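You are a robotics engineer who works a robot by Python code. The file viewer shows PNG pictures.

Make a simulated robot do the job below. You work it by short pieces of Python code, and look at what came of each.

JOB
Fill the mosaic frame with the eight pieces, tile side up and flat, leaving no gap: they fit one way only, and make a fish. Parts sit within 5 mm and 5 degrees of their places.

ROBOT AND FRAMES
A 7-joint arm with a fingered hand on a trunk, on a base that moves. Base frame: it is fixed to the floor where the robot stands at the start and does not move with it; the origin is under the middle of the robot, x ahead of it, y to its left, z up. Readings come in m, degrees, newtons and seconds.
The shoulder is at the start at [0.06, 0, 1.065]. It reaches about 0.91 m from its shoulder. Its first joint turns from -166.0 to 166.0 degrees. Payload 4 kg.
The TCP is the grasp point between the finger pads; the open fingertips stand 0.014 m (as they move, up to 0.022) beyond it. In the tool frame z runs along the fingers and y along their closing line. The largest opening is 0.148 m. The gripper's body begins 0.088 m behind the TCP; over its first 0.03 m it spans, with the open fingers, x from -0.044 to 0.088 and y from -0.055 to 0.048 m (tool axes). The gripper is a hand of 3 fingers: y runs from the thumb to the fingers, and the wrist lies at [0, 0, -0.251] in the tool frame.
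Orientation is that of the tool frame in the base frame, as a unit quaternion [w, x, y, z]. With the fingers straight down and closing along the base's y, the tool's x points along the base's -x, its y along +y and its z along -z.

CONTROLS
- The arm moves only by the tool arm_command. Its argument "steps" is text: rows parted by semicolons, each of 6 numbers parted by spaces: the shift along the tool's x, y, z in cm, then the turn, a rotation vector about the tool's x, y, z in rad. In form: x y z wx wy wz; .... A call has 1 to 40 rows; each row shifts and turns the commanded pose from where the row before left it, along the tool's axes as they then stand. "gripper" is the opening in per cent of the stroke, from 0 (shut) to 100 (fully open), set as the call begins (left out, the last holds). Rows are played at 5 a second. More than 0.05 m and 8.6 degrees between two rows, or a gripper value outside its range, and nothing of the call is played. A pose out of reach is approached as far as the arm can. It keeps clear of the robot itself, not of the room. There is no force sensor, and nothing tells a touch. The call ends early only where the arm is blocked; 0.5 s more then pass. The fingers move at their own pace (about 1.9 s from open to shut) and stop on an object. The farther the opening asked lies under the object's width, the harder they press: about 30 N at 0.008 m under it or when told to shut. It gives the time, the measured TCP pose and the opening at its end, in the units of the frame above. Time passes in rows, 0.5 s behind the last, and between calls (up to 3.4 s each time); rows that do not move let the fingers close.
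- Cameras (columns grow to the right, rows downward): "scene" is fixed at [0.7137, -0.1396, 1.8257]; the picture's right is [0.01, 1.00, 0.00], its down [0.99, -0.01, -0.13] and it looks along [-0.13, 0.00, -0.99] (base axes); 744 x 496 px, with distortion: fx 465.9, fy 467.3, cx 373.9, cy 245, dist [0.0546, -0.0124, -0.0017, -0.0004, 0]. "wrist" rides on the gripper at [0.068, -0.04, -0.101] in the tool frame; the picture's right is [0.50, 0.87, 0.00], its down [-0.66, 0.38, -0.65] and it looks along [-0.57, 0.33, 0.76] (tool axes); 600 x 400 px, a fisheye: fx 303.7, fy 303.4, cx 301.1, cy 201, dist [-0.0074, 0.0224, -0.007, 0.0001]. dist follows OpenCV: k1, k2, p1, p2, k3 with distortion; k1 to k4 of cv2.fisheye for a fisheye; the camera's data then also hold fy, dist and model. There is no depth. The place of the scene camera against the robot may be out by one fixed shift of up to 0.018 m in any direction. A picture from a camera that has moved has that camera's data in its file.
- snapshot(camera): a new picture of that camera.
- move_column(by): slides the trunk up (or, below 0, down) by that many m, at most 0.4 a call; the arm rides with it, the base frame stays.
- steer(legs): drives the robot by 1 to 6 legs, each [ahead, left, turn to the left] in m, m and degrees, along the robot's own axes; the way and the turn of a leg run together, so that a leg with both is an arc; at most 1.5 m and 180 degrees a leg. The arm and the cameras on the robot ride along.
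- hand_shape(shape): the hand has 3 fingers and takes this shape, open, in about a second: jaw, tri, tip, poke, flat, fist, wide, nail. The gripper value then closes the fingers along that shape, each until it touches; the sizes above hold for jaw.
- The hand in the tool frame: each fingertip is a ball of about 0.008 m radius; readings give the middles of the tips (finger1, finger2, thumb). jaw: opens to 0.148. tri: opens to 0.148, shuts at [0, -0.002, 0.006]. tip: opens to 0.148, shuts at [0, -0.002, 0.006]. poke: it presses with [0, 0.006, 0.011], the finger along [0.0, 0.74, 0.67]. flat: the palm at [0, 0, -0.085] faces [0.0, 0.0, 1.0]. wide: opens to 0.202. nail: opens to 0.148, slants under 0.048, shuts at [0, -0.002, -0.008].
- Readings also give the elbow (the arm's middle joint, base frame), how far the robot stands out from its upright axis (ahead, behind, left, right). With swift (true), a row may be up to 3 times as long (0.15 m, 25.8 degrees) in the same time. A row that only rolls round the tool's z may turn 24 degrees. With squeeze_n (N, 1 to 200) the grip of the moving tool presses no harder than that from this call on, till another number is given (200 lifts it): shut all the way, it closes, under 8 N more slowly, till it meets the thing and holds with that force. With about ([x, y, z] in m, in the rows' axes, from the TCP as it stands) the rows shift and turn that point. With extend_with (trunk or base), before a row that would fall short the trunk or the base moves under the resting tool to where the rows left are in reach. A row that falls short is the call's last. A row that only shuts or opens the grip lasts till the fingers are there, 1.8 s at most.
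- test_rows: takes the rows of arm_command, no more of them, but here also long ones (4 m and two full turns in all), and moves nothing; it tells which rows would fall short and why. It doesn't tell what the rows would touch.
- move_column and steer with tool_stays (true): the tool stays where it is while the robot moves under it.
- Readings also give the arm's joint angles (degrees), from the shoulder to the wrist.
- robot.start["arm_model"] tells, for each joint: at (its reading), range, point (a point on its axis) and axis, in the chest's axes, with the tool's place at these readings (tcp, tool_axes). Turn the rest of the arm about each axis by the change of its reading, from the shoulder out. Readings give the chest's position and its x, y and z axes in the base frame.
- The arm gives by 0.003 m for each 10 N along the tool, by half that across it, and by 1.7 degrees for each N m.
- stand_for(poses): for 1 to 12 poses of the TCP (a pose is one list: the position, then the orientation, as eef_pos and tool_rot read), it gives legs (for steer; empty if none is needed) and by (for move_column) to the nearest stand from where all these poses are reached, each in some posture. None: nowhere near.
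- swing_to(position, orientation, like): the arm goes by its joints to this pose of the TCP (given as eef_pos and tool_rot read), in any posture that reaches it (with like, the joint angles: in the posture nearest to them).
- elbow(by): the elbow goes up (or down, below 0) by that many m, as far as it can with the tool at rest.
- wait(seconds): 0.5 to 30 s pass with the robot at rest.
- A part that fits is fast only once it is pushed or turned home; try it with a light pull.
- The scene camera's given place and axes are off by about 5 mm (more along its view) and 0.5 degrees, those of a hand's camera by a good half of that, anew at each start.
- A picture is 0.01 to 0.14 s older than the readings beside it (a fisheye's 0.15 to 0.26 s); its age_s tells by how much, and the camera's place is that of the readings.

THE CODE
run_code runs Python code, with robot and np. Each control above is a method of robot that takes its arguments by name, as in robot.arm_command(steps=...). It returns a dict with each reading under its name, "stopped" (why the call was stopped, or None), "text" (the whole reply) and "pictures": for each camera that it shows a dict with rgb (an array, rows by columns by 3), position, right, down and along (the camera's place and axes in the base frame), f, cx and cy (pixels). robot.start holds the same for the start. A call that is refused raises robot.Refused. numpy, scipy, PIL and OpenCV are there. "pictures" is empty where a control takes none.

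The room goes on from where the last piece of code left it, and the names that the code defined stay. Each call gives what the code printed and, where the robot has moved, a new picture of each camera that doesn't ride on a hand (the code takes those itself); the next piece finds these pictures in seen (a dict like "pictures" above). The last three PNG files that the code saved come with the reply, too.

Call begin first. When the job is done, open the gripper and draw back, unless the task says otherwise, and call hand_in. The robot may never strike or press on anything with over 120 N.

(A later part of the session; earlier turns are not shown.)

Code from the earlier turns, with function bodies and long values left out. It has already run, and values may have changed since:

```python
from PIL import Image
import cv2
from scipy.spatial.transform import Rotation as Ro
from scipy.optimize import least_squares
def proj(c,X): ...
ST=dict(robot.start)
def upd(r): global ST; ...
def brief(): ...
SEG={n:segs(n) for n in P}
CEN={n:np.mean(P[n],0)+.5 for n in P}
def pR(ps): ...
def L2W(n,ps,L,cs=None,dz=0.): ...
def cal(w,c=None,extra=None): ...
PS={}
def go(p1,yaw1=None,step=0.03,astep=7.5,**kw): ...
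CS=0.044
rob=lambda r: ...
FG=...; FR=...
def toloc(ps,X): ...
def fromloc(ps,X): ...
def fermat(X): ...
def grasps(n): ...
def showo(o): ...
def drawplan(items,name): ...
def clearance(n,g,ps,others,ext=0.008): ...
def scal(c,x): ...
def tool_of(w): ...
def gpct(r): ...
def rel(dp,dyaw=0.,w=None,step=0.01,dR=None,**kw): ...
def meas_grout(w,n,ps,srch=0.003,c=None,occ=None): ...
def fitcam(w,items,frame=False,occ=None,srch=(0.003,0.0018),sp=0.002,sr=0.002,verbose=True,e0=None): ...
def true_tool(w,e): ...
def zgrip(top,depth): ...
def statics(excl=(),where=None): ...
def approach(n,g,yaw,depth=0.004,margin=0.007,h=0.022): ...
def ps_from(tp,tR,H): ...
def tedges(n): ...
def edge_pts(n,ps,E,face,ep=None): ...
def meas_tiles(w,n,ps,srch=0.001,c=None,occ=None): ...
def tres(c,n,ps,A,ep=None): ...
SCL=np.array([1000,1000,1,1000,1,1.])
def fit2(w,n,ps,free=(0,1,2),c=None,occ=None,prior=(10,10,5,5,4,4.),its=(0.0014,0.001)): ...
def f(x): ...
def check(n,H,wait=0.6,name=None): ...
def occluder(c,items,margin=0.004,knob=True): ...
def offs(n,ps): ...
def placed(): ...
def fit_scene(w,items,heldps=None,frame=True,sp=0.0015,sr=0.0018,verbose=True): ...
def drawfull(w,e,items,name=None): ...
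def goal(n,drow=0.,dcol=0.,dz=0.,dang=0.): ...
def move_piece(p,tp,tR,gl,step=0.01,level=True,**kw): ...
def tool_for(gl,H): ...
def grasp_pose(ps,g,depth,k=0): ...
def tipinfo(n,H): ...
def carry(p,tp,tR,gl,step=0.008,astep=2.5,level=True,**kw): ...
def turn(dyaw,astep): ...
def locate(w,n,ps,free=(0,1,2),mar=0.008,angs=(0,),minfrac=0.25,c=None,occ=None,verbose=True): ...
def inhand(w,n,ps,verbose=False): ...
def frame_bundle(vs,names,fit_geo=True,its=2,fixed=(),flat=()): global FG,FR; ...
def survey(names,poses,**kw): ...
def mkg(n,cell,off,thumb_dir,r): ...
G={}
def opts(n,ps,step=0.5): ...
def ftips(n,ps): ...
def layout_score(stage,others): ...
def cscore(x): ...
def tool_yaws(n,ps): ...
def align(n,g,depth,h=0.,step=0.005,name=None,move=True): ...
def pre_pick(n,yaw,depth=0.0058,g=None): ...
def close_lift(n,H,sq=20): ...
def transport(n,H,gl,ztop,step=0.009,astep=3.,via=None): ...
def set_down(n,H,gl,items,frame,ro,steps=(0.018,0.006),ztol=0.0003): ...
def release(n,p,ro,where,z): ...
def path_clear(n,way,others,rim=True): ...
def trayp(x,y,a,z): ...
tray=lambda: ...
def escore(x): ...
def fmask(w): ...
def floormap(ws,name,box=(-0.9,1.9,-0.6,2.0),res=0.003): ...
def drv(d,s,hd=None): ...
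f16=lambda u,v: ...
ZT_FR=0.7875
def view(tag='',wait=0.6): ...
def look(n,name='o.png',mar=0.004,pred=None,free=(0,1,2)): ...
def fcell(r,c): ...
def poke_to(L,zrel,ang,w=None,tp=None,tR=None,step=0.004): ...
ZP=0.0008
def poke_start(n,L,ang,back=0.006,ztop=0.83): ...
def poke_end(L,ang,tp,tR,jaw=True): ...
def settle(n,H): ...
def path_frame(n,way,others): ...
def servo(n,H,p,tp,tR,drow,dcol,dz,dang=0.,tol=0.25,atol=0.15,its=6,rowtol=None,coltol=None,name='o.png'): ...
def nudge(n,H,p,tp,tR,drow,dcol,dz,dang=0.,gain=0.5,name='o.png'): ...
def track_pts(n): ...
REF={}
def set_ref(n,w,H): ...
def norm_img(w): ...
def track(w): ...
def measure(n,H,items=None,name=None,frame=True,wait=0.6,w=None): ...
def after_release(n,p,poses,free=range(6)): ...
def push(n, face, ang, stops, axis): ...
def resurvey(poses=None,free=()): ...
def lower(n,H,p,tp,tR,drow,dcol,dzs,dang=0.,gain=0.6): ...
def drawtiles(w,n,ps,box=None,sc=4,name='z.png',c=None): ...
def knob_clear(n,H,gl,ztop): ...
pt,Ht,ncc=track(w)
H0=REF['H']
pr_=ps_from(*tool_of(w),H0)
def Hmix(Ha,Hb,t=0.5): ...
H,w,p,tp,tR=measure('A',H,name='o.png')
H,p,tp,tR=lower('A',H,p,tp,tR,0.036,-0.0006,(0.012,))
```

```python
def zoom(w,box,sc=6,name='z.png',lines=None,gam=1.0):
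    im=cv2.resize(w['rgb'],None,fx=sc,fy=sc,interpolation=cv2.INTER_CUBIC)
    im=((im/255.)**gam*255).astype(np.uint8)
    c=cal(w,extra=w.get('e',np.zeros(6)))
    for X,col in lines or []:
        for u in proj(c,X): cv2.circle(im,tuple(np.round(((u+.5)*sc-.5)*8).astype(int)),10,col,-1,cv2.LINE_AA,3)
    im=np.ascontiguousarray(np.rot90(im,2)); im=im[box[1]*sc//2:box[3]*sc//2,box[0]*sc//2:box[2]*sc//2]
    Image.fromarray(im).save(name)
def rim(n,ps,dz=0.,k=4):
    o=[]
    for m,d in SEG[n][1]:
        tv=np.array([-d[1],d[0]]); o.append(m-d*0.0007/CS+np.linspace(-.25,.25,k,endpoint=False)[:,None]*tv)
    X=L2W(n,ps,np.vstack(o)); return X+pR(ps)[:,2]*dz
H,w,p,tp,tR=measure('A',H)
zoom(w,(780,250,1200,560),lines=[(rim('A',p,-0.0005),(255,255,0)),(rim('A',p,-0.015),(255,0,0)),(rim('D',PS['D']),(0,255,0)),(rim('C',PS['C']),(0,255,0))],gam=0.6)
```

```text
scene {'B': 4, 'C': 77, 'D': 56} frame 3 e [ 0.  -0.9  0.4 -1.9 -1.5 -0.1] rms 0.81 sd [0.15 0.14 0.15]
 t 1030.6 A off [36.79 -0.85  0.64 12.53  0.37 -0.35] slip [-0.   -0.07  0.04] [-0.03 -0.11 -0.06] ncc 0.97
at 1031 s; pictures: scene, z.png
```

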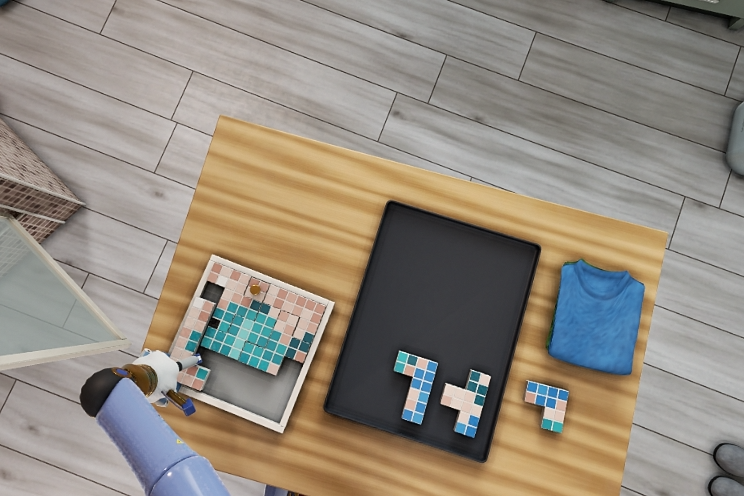

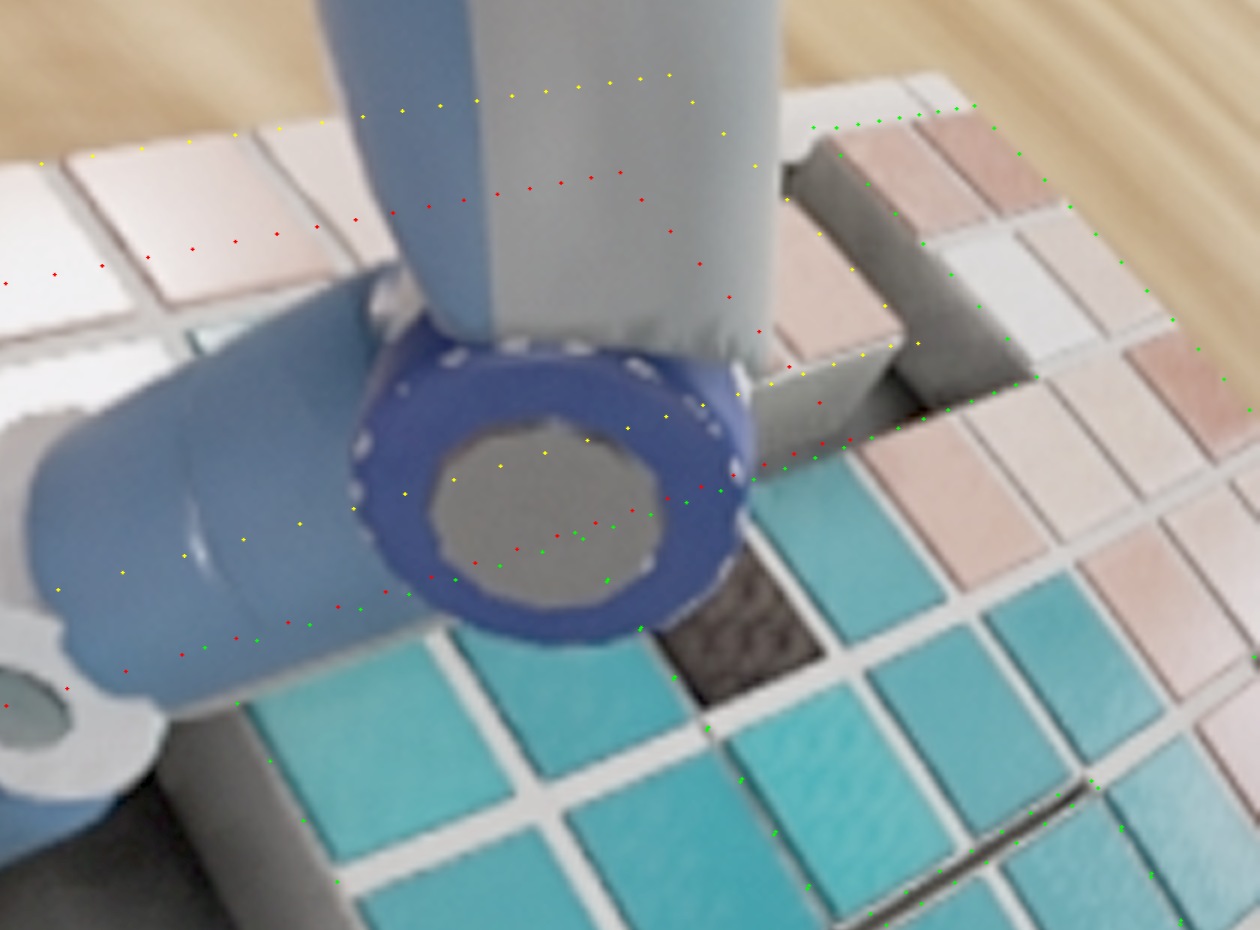

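```python
def unzoom(xy,box,sc=6):
    X=xy[0]+box[0]*sc//2; Y=xy[1]+box[1]*sc//2
    return np.array([(600*sc-1-X+.5)/sc-.5,(400*sc-1-Y+.5)/sc-.5])
print(CEN['A'])
box=(780,250,1200,560)
tipL=np.array([[1+0.0007/CS,0+0.0007/CS]])
c=cal(w,extra=w['e'])
print(proj(c,L2W('A',p,tipL)),unzoom((904,339),box))
def fit_pts(w,n,p,pts,c,wt=0.3):
    for sr in (0.0014,0.001,0.001):
        A_=meas_tiles(w,n,p,sr,c); p0=p.copy()
        def f(x):
            q=p0+x/SCL
            ex=[(proj(c,L2W(n,q,np.array([L]))+pR(q)[:,2]*dz)[0]-uv)/wt for L,dz,uv in pts]
            return np.r_[rob(tres(c,n,q,A_)),np.ravel(ex),x/3]
        s=least_squares(f,np.zeros(6)); p=p0+s.x/SCL
    print(len(A_),'rms',np.sqrt(np.mean(s.fun**2)).round(2),'pt res',(s.fun[len(A_):-6]*wt).round(2),'sd',np.sqrt(np.diag(np.linalg.inv(s.jac.T@s.jac))).round(2)); return p
q=fit_pts(w,'A',p,[(tipL[0],-0.0005,unzoom((904,339),box))],c); print(offs('A',q),offs('A',p))
q0=fit_pts(w,'A',p,[],c); print(offs('A',q0))
zoom(w,(420,250,1140,790),sc=4,lines=[(rim('A',q,-0.0005),(255,255,0)),(rim('A',q,-0.015),(255,0,0))],gam=0.7)
```

```text
[1.3 2.3]
[[ 56.76914938 218.6284886 ]] [ 58.75       217.91666667]
51 rms 0.84 pt res [-0.17  0.12] sd [0.08 0.08 0.06 0.12 0.14 0.11]
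[37.01 -1.15  0.88 12.26  0.26 -0.57] [36.79 -0.85  0.64 12.53  0.37 -0.35]
52 rms 0.81 pt res [] sd [0.08 0.09 0.07 0.14 0.17 0.12]
[36.89 -1.03  0.72 12.5   0.45 -0.28]
at 1031 s; pictures: z.png
```

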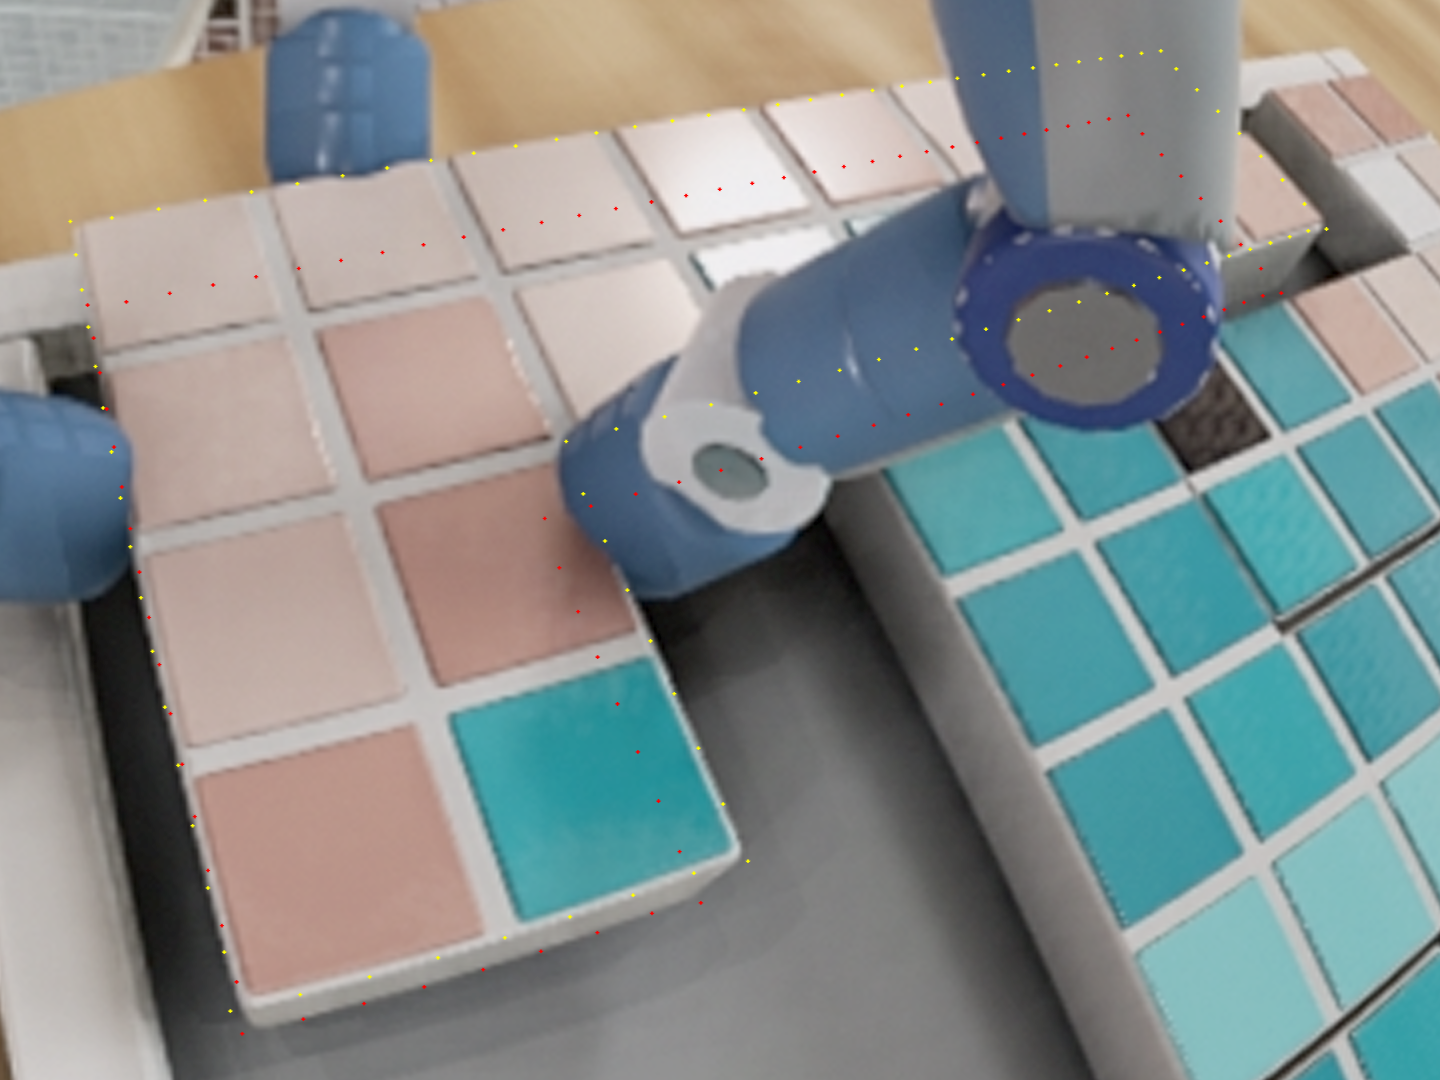

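```python
qq=(q+q0)/2
tp,tR=true_tool(w,w['e']); H=(tR.inv().apply([qq[0],qq[1],qq[3]]-tp),tR.inv()*Ro.from_matrix(pR(qq))); set_ref('A',w,H); p=qq
H,p,tp,tR=nudge('A',H,p,tp,tR,0.036,-0.00025,0.0115,0.,gain=0.9)
o=offs('A',p)
if abs(o[1]+0.25)>0.3 or abs(o[2])>0.2: H,p,tp,tR=nudge('A',H,p,tp,tR,0.036,-0.00025,0.0115,0.,gain=0.7)
```

```text
scene {'B': 4, 'C': 77, 'D': 59} frame 3 e [-0.  -0.6  0.7 -1.7 -0.9 -0.9] rms 0.78 sd [0.15 0.13 0.13]
 t 1031.6 A off [35.56  0.14 -0.21 11.77  0.3  -0.06] slip [ 0.02  0.01 -0.02] [0.   0.03 0.01] ncc 1.00
 scene {'B': 4, 'C': 76, 'D': 54} frame 2 e [-0.  -0.2  0.8 -1.8 -0.5 -0.8] rms 0.74 sd [0.15 0.14 0.14]
 t 1032.5 A off [35.45 -0.05 -0.43 10.74  0.24 -0.01] slip [-0.03 -0.09  0.11] [-0.01 -0.11 -0.24] ncc 0.98
at 1033 s; pictures: scene, o.png
```

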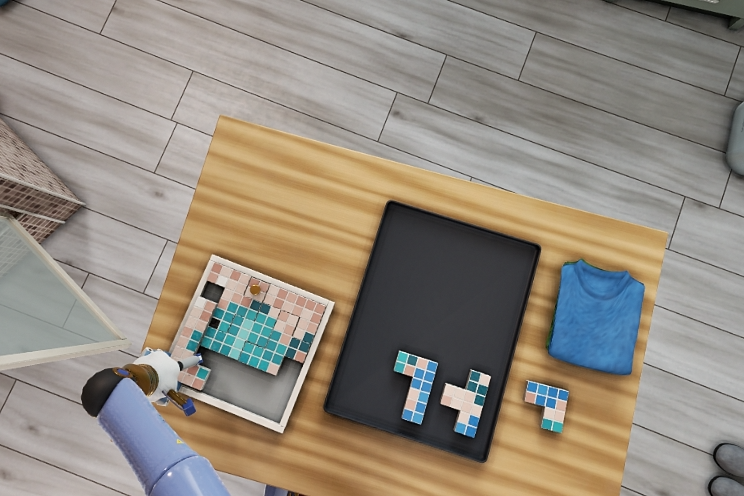

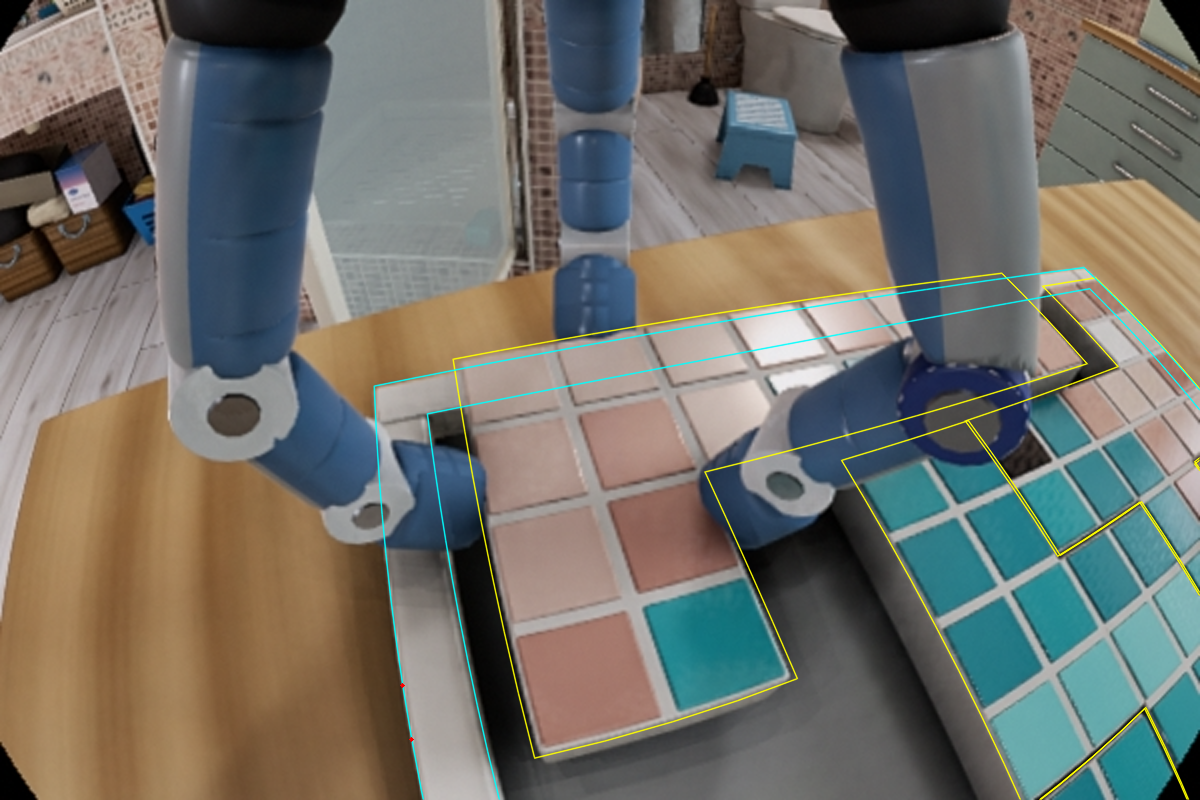

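```python
H,p,tp,tR=lower('A',H,p,tp,tR,0.036,-0.0001,(0.0080,),gain=0.6)
print('tips over wall mm',(tp[2]-0.0127-FG['zw'])*1000)
```

```text
scene {'B': 4, 'C': 72, 'D': 52} frame 2 e [-0.2 -1.1  0.1 -2.7 -1.6 -1.5] rms 0.77 sd [0.15 0.14 0.14]
 t 1034.0 A off [35.96 -0.71 -0.03  8.05  0.1  -0.14] slip [ 0.   -0.05  0.05] [ 0.02 -0.04 -0.12] ncc 0.98
tips over wall mm -0.7850298751566065
at 1034 s; pictures: scene, o.png
```

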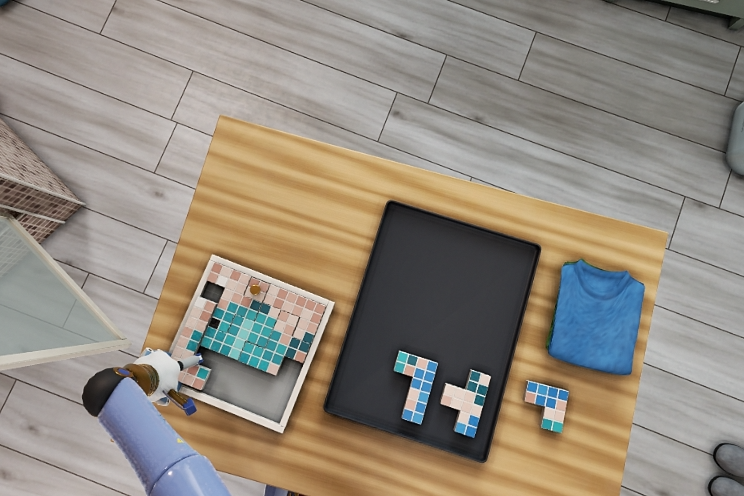

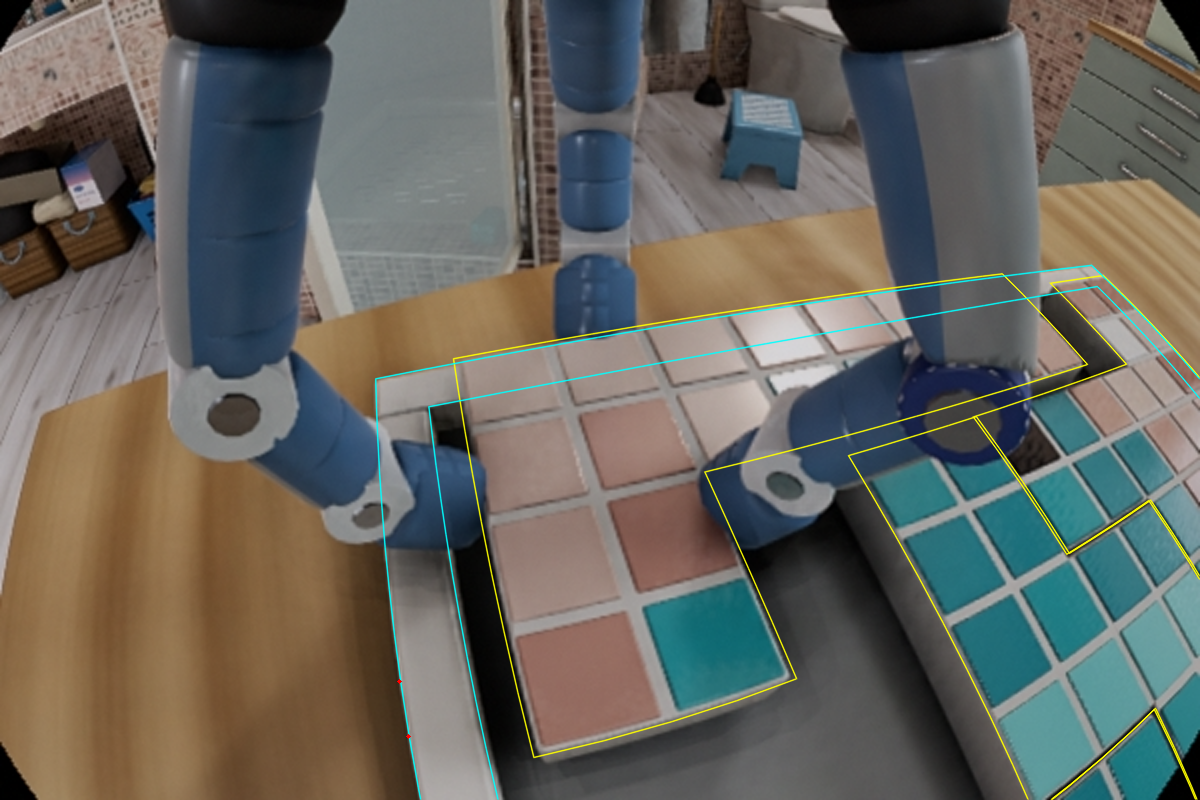

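```python
release('A',p,0.040,'frame',ZT_FR); REF.clear()
vs=after_release('A',p,[([0.07,-0.09],0.85,128)])
```

```text
t 1040.6 A [36.25 -0.82 -0.23  0.03  2.17 -0.72] n 112 tool row,col,z [ 69.1 -92.2] 64.2
at 1041 s; pictures: scene, o.png
```

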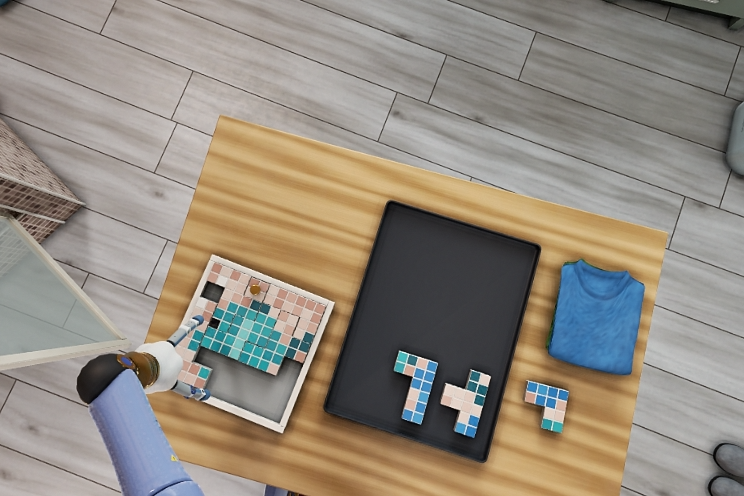

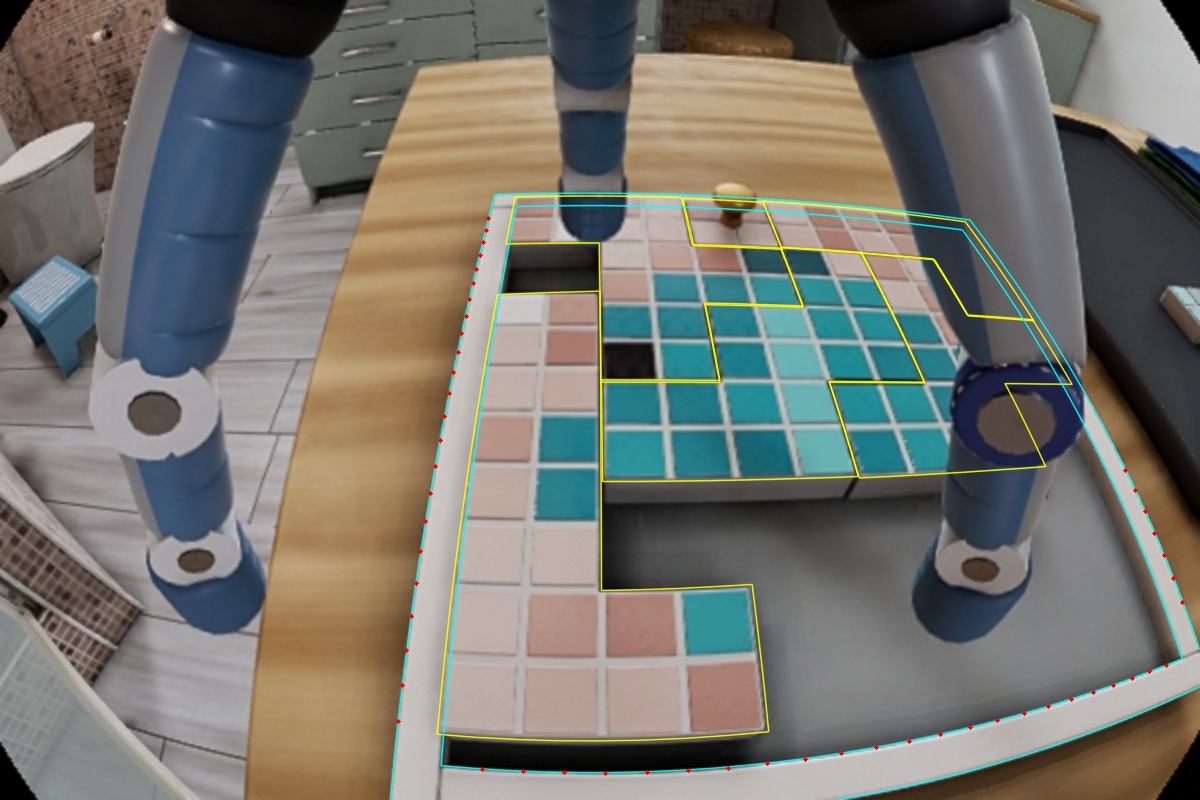

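```python
PS['A']=np.r_[PS['A'][:3],ZT_FR,0,0]
face=fcell(5,0.7); ang=180; n='A'; d_=np.array([-1.,0])
upd(robot.hand_shape(shape='poke'))
cur=offs(n,PS[n])[0]/1000; L0=face+[cur+0.013,0]
go([*fromloc(FR,L0),0.85],FR[2]+ang-90); go([*fromloc(FR,L0),ZT_FR+0.022],step=0.015); w,tp,tR=look(n,name=None)
poke_to(L0,0.0088,ang,tp=tp,tR=tR); w,tp,tR=look(n)
poke_to(face+[0.019+0.0065,0],0.0085,ang,tp=tp,tR=tR,step=0.003); w,tp,tR=look(n,pred=goal(n,0.019,-0.0006),mar=0.006)
```

```text
locate A ncc 0.76 vis 0.23 n 19 score 11 [ 0.25 -0.28  0.01  0.    0.    0.  ] rms 1.10
 t 1046.0 A [36.59 -0.99 -0.22  0.    0.    0.  ] n 19 tool row,col,z [ 137.4 -101.7] 21.0
 locate A ncc 0.79 vis 0.22 n 16 score 10 [-1.52  0.62  0.17  0.    0.    0.  ] rms 0.92
 t 1047.6 A [34.94 -0.98 -0.05  0.    0.    0.  ] n 16 tool row,col,z [ 137.8 -101.8] 8.6
 locate A ncc 0.80 vis 0.29 n 23 score 14 [ 6.15 -2.73  0.49  0.    0.    0.  ] rms 0.74
 t 1050.3 A [25.73 -0.86  0.49  0.    0.    0.  ] n 23 tool row,col,z [ 113.9 -100.9] 9.3
at 1050 s; pictures: scene, o.png
```

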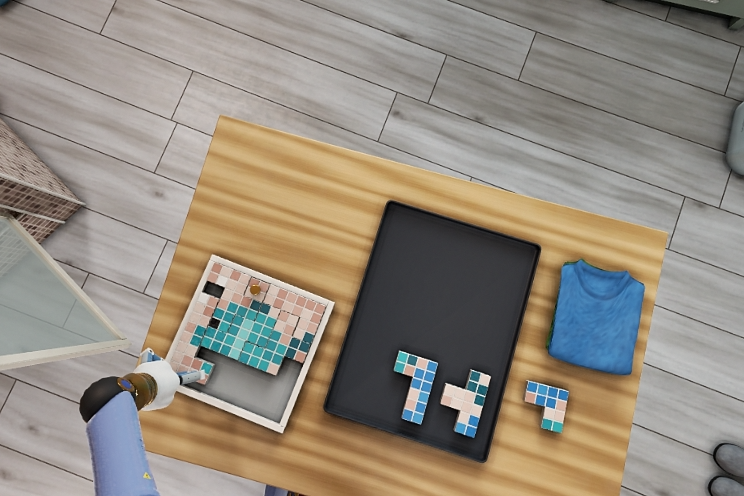

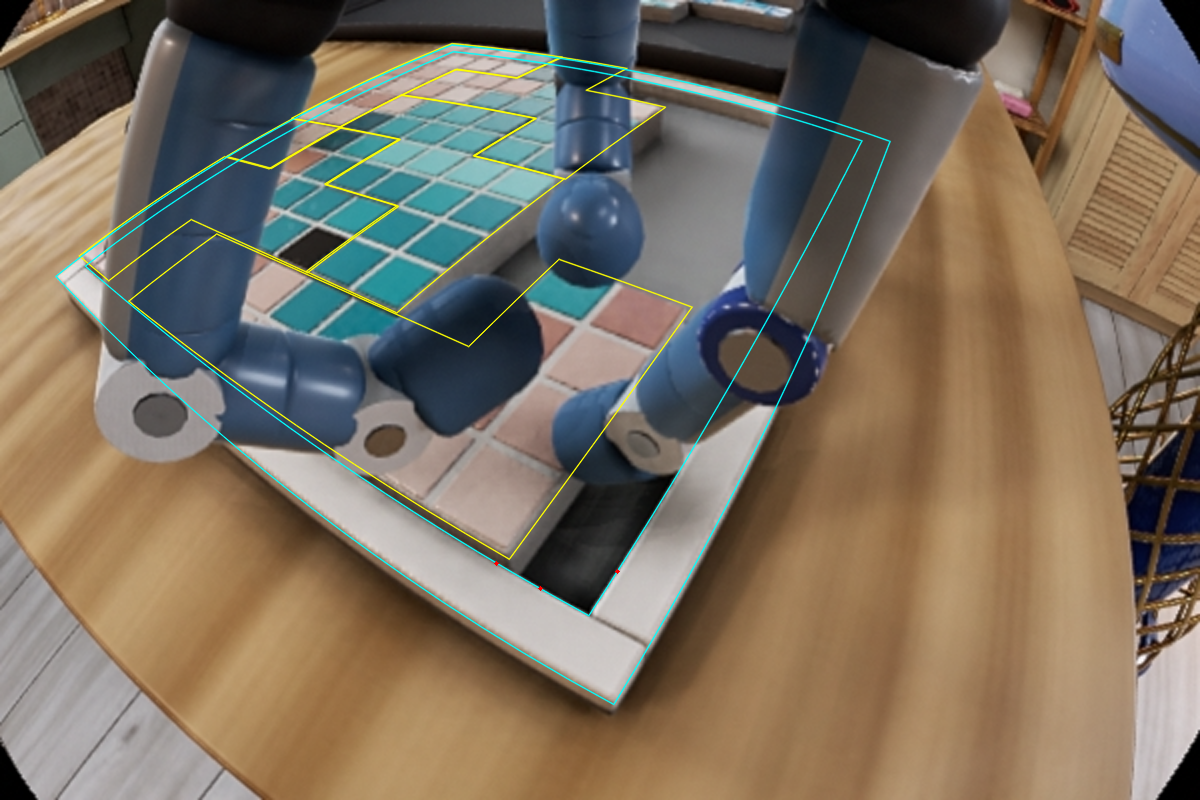

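```python
print(ST['fingertips'])
rel([0,0,0.015],step=0.005); print(ST['fingertips'])
go([*fromloc(FR,face+[0.025+0.011,0]),ZT_FR+0.022],step=0.01)
w,tp,tR=look('A',mar=0.006); print(fit_scene(w,placed())*1000)
```

```text
[[0.017, 0.0086, -0.0323], [-0.016, 0.009, -0.0328], [-0.0002, 0.0001, 0.0059]]
[[0.017, 0.0086, -0.0323], [-0.016, 0.009, -0.0328], [-0.0002, 0.0001, 0.0059]]
 locate A ncc 0.78 vis 0.26 n 22 score 13 [ 0.02  0.18 -0.06  0.    0.    0.  ] rms 0.96
 t 1052.6 A [25.68 -0.68  0.43  0.    0.    0.  ] n 22 tool row,col,z [ 124.1 -102.2] 21.3
 scene {'A': 23, 'C': 43, 'D': 14} frame 3 e [-0.5  0.2  0.5 -0.6 -1.1 -1.7] rms 0.76 sd [0.24 0.26 0.29]
[-0.48826455  0.15881502  0.50292288 -0.6394856  -1.06882352 -1.72984332]
at 1053 s; pictures: scene, o.png
```

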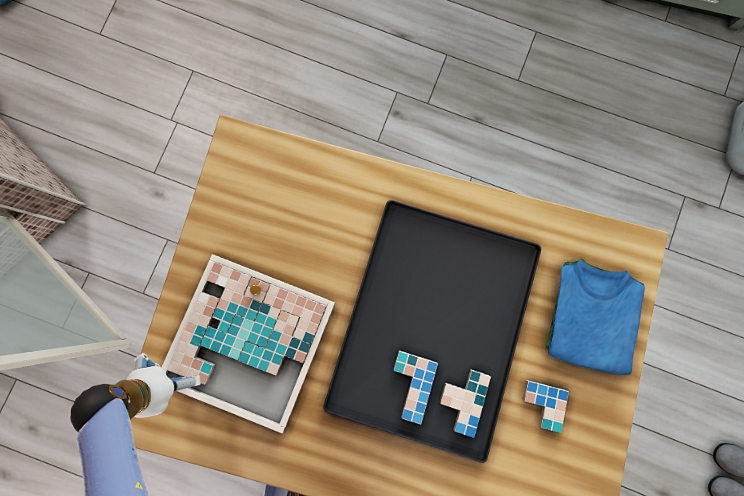

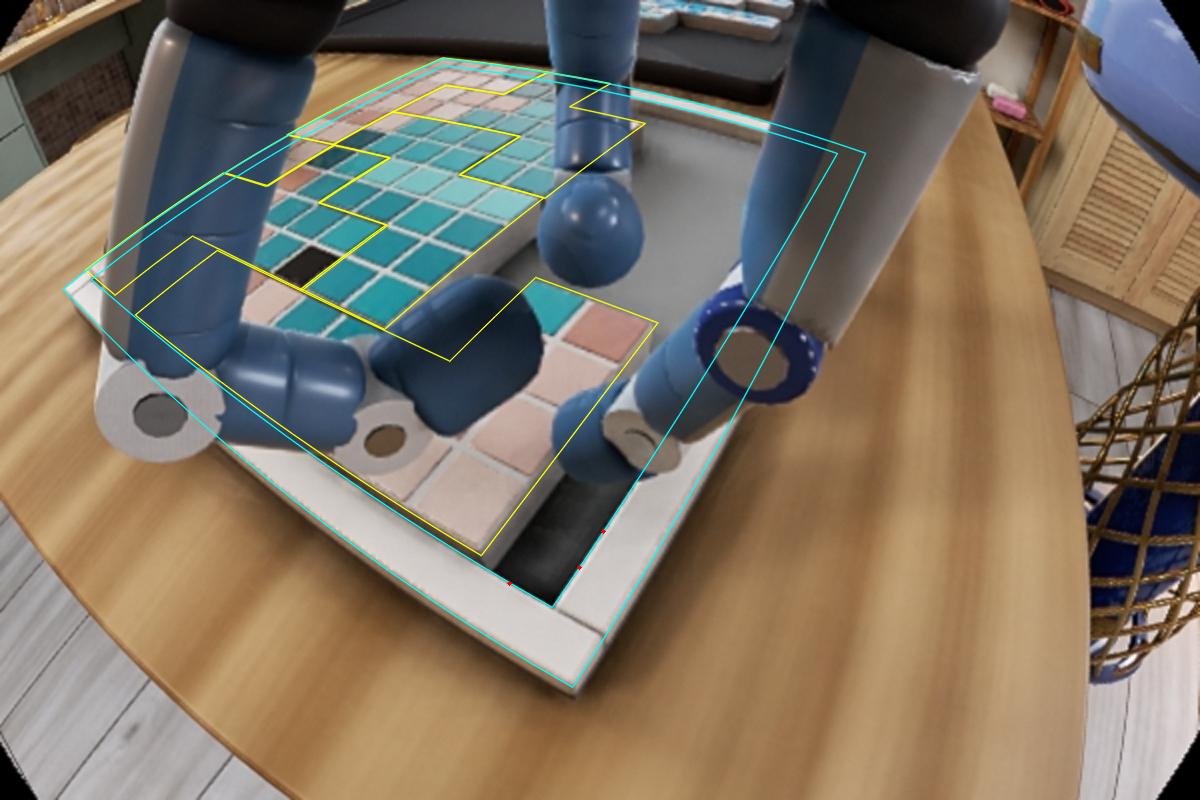

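```python
poke_to(face+[0.0257+0.0095,0],0.0042,ang,tp=tp,tR=tR); w,tp,tR=look('A',name=None)
poke_to(face+[0.019+0.007,0],0.0030,ang,tp=tp,tR=tR,step=0.003); w,tp,tR=look('A',pred=goal('A',0.020,-0.0006),mar=0.006)
```

```text
locate A ncc 0.79 vis 0.24 n 17 score 11 [-1.39  0.48  0.04  0.    0.    0.  ] rms 0.90
 t 1054.5 A [24.21 -0.75  0.46  0.    0.    0.  ] n 17 tool row,col,z [ 123.4 -100.9] 5.2
 locate A ncc 0.80 vis 0.26 n 17 score 12 [ 0.7  -0.65  0.43  0.    0.    0.  ] rms 0.73
 t 1056.3 A [20.89 -0.94  0.43  0.    0.    0.  ] n 17 tool row,col,z [ 114.4 -101.8] 1.8
at 1056 s; pictures: scene, o.png
```

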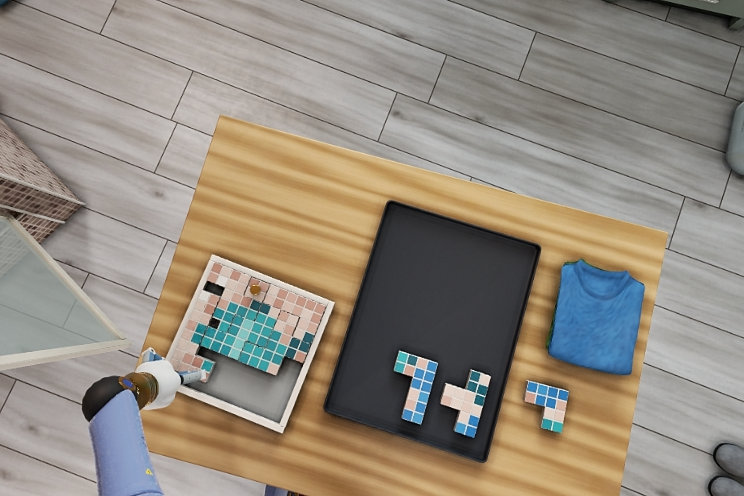

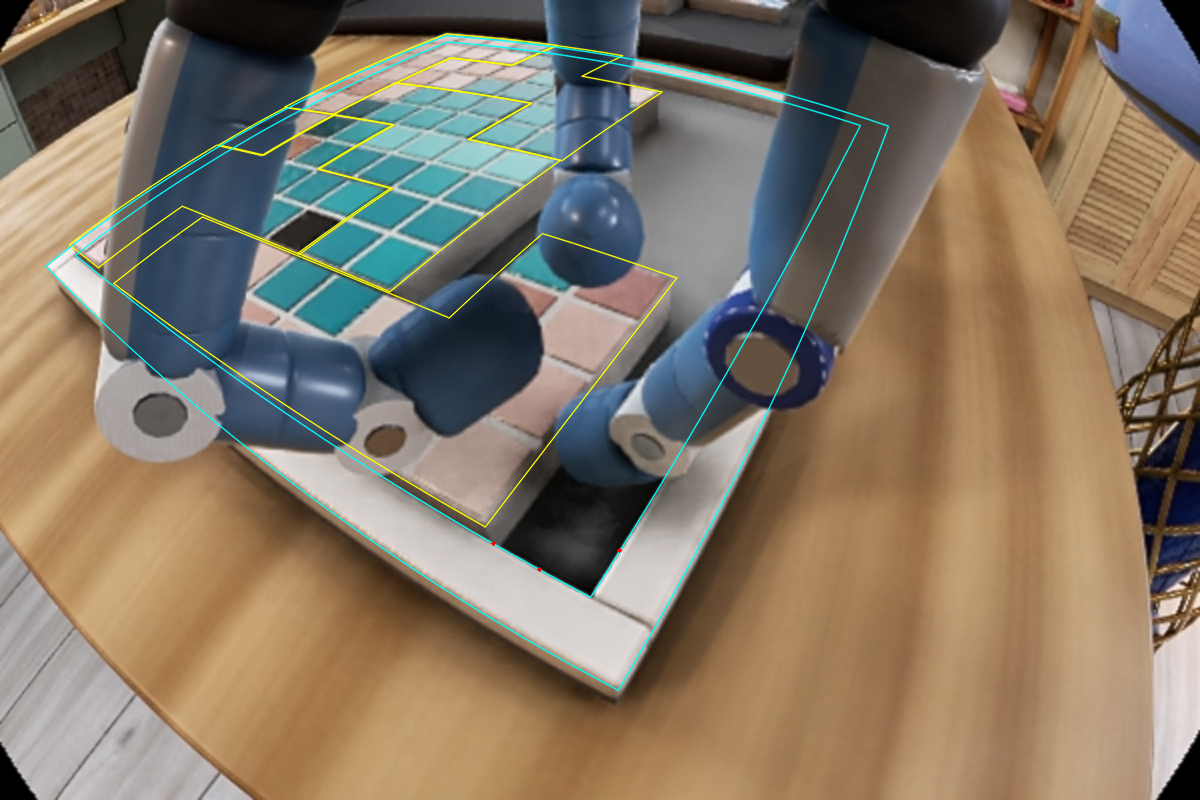

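```python
print(ST['fingertips'])
for x in (0.014,0.006):
    poke_to(face+[x+0.007,0],ZP+0.0005,ang,tp=tp,tR=tR,step=0.003); w,tp,tR=look('A',pred=goal('A',x+0.001,-0.0007,0,0.3),mar=0.006); print(ST['fingertips'][2])
    if offs('A',PS['A'])[0]>x*1000+3.5: print('lags'); break
```

```text
[[0.017, 0.0086, -0.0323], [-0.016, 0.009, -0.0328], [0.0002, 0.0001, 0.0057]]
 locate A ncc 0.80 vis 0.25 n 20 score 11 [-0.16 -0.01  0.31  0.    0.    0.  ] rms 1.39
 t 1057.7 A [14.85 -0.77  0.61  0.    0.    0.  ] n 20 tool row,col,z [ 109.5 -101.1] 1.4
[0.0002, 0.0001, 0.0057]
 locate A ncc 0.79 vis 0.25 n 14 score 10 [-0.88  0.52  0.3   0.    0.    0.  ] rms 1.08
 t 1059.2 A [ 5.99 -0.54  0.6   0.    0.    0.  ] n 14 tool row,col,z [ 100.8 -100.6] 1.3
[0.0002, 0.0001, 0.0057]
at 1059 s; pictures: scene, o.png
```

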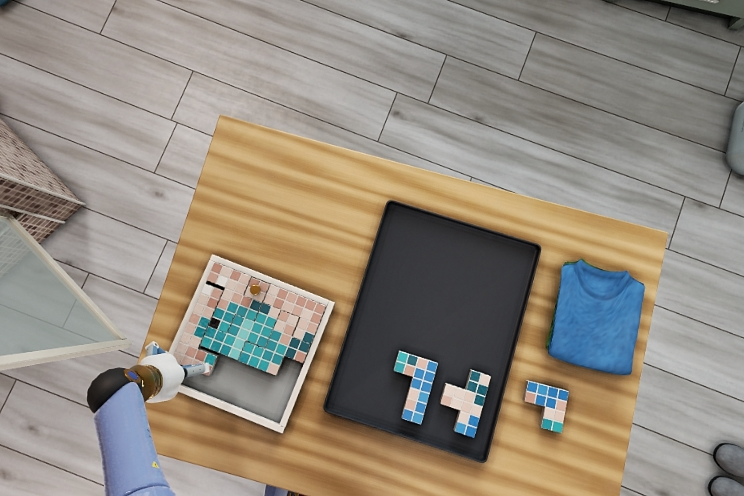

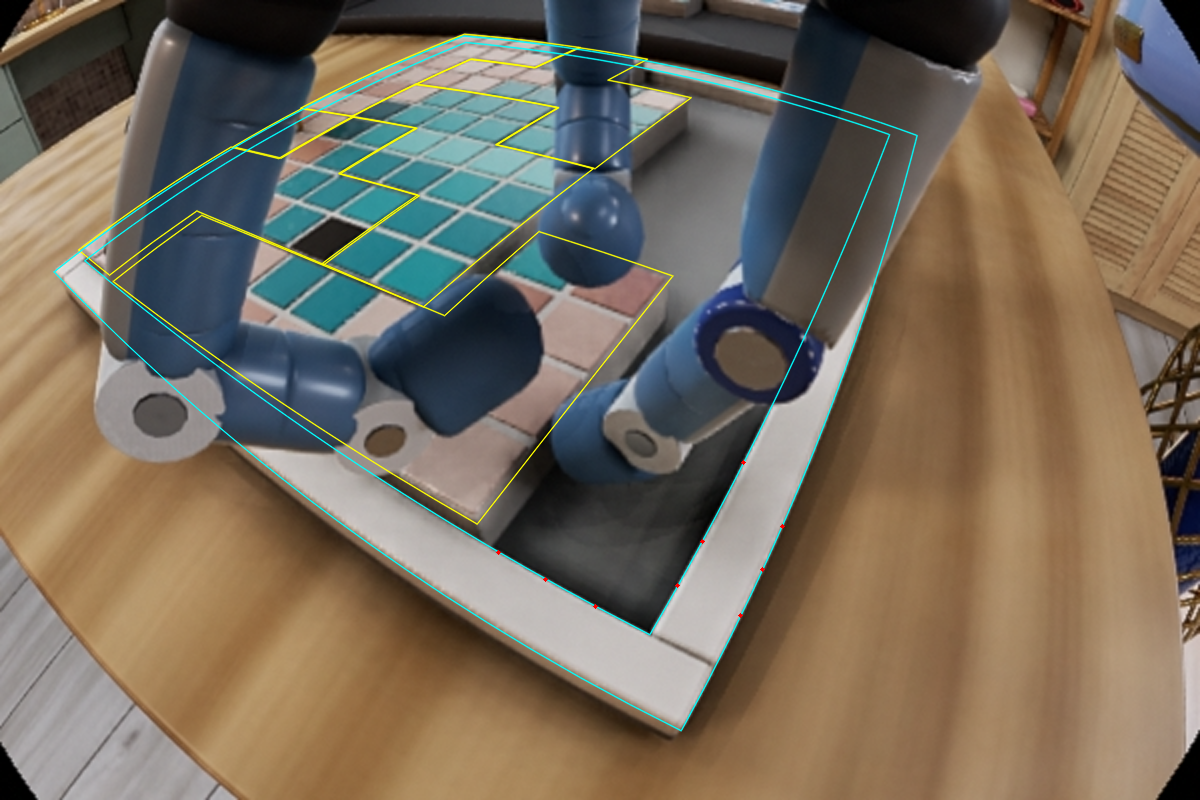

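```python
for x in (0.001,-0.002):
    poke_to(face+[x+0.007,0],ZP+0.0005,ang,tp=tp,tR=tR,step=0.003); w,tp,tR=look('A',pred=goal('A',x+0.0003,-0.0007,0,0.3),mar=0.005)
poke_end(None,180,tp,tR,jaw=True)
vs=resurvey([([0.04,-0.06],0.86,175),([0.04,-0.04],0.86,128),([0.02,-0.06],0.86,80)],free=('A',))
```

```text
locate A ncc 0.79 vis 0.26 n 21 score 12 [ 0.7  -0.3   0.09  0.    0.    0.  ] rms 1.34
 t 1060.5 A [ 2.06 -0.72  0.39  0.    0.    0.  ] n 21 tool row,col,z [  96.3 -101.4] 1.7
 locate A ncc 0.79 vis 0.26 n 19 score 13 [ 0.06 -0.06  0.22  0.    0.    0.  ] rms 1.17
 t 1061.8 A [-1.62 -0.73  0.52  0.    0.    0.  ] n 19 tool row,col,z [  92.6 -101.4] 1.4
FR [  0.7952  -0.401  -21.7628] {'hi': 0.1324, 'ho': 0.1458, 'zw': 0.7815} rms 0.76 [40, 27, 21]
  A n 290 off [-1.48 -0.53  0.22  0.36  0.52 -0.28]
  B n 294 off [-1.38 -0.54  0.3   0.08 -0.01 -0.  ]
  C n 382 off [-1.65 -0.26 -0.01  0.07 -0.04  0.  ]
  D n 309 off [-0.75 -0.5  -0.01 -0.01  0.01  0.  ]
  F n 79 off [-1.25 -0.   -0.18  0.02 -0.01 -0.  ]
  # n 20 off [ 0.35  0.06  0.15  0.03 -0.   -0.  ]
at 1074 s; pictures: scene, o.png
```

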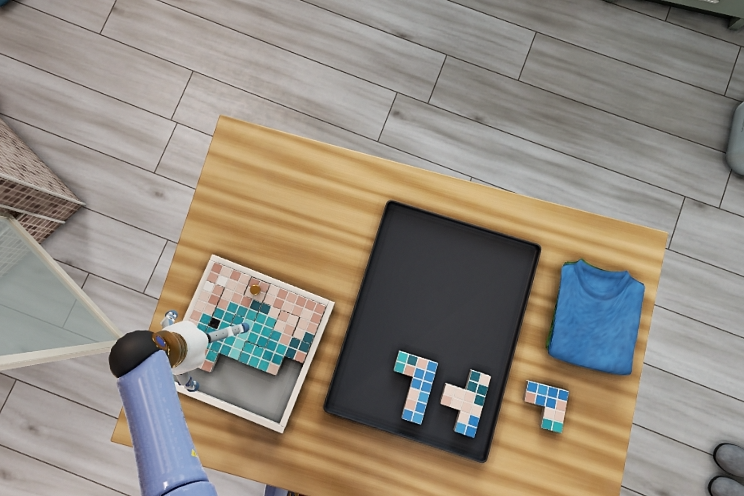

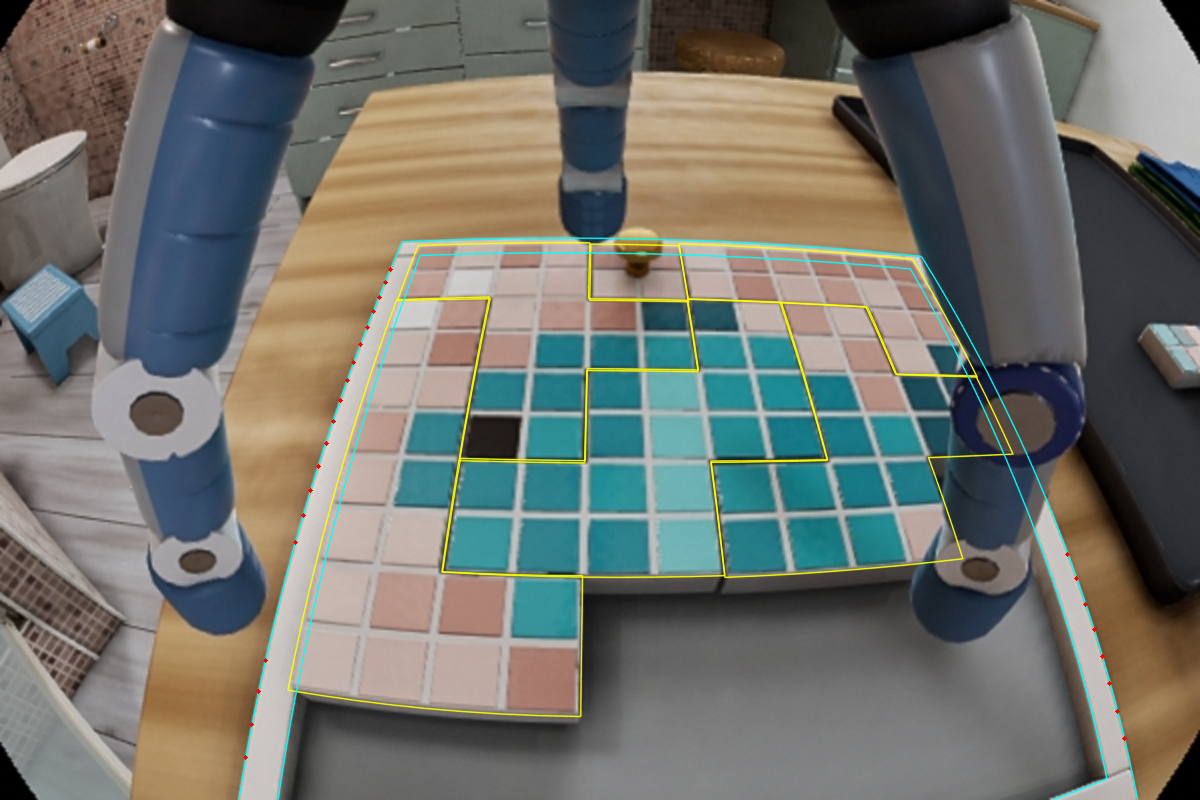

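```python
PS['A']=np.r_[PS['A'][:3],ZT_FR,0,0]
n='G'; print(clearance(n,G[n],PS[n],statics()))
cG=fromloc(PS[n],G[n]['c'])
go([*cG,0.87],147.5,gripper=gpct(0.042))
w=view(); p=locate(w,n,PS[n],(0,1,2)); PS[n]=p
H=pre_pick('G',147.5,0.0056); brief()
```

```text
0.015496835920206394
 locate G ncc 0.88 vis 0.77 n 89 score 59 [-0.88  0.18 -0.16  0.    0.    0.  ] rms 1.08
 locate G ncc 0.85 vis 0.76 n 90 score 66 [0.64 1.26 0.05 1.66 0.   0.  ] rms 0.88
  corr [ 2.8  1.8 -7. ] [0.12 0.13 0.04]
 locate G ncc 0.81 vis 0.80 n 94 score 69 [1.32 1.23 0.06 1.5  0.   0.  ] rms 0.85
  corr [-0.   0.2 -0. ] [ 0.1   0.11 -0.02]
 locate G ncc 0.81 vis 0.80 n 93 score 70 [1.33 1.21 0.06 1.52 0.   0.  ] rms 0.86
  corr [ -0.    0.2 -17. ] [ 0.1   0.11 -0.02]
 locate G ncc 0.72 vis 0.84 n 84 score 60 [0.78 0.48 0.08 2.23 0.   0.  ] rms 0.92
  corr [ 0.6  0.1 -0.5] [ 0.05 -0.31  0.02]
[[0.0366, 0.0212, 0.006], [-0.0361, 0.0214, 0.0056], [0.0005, -0.0419, 0.0066]]
t 1084.3 p [ 0.8604 -0.0194  0.7841] yaw 147.48 z-axis [-0.002  0.001 -1.   ] open 0.0688 J [30.6, 58.2, 33.4, 90.2, -41.6, 44.3, -52.5] base [1.3902, -0.2461, 164.2] chest [1.3894, -0.244, 1.0946]
at 1084 s; pictures: scene, o.png
```

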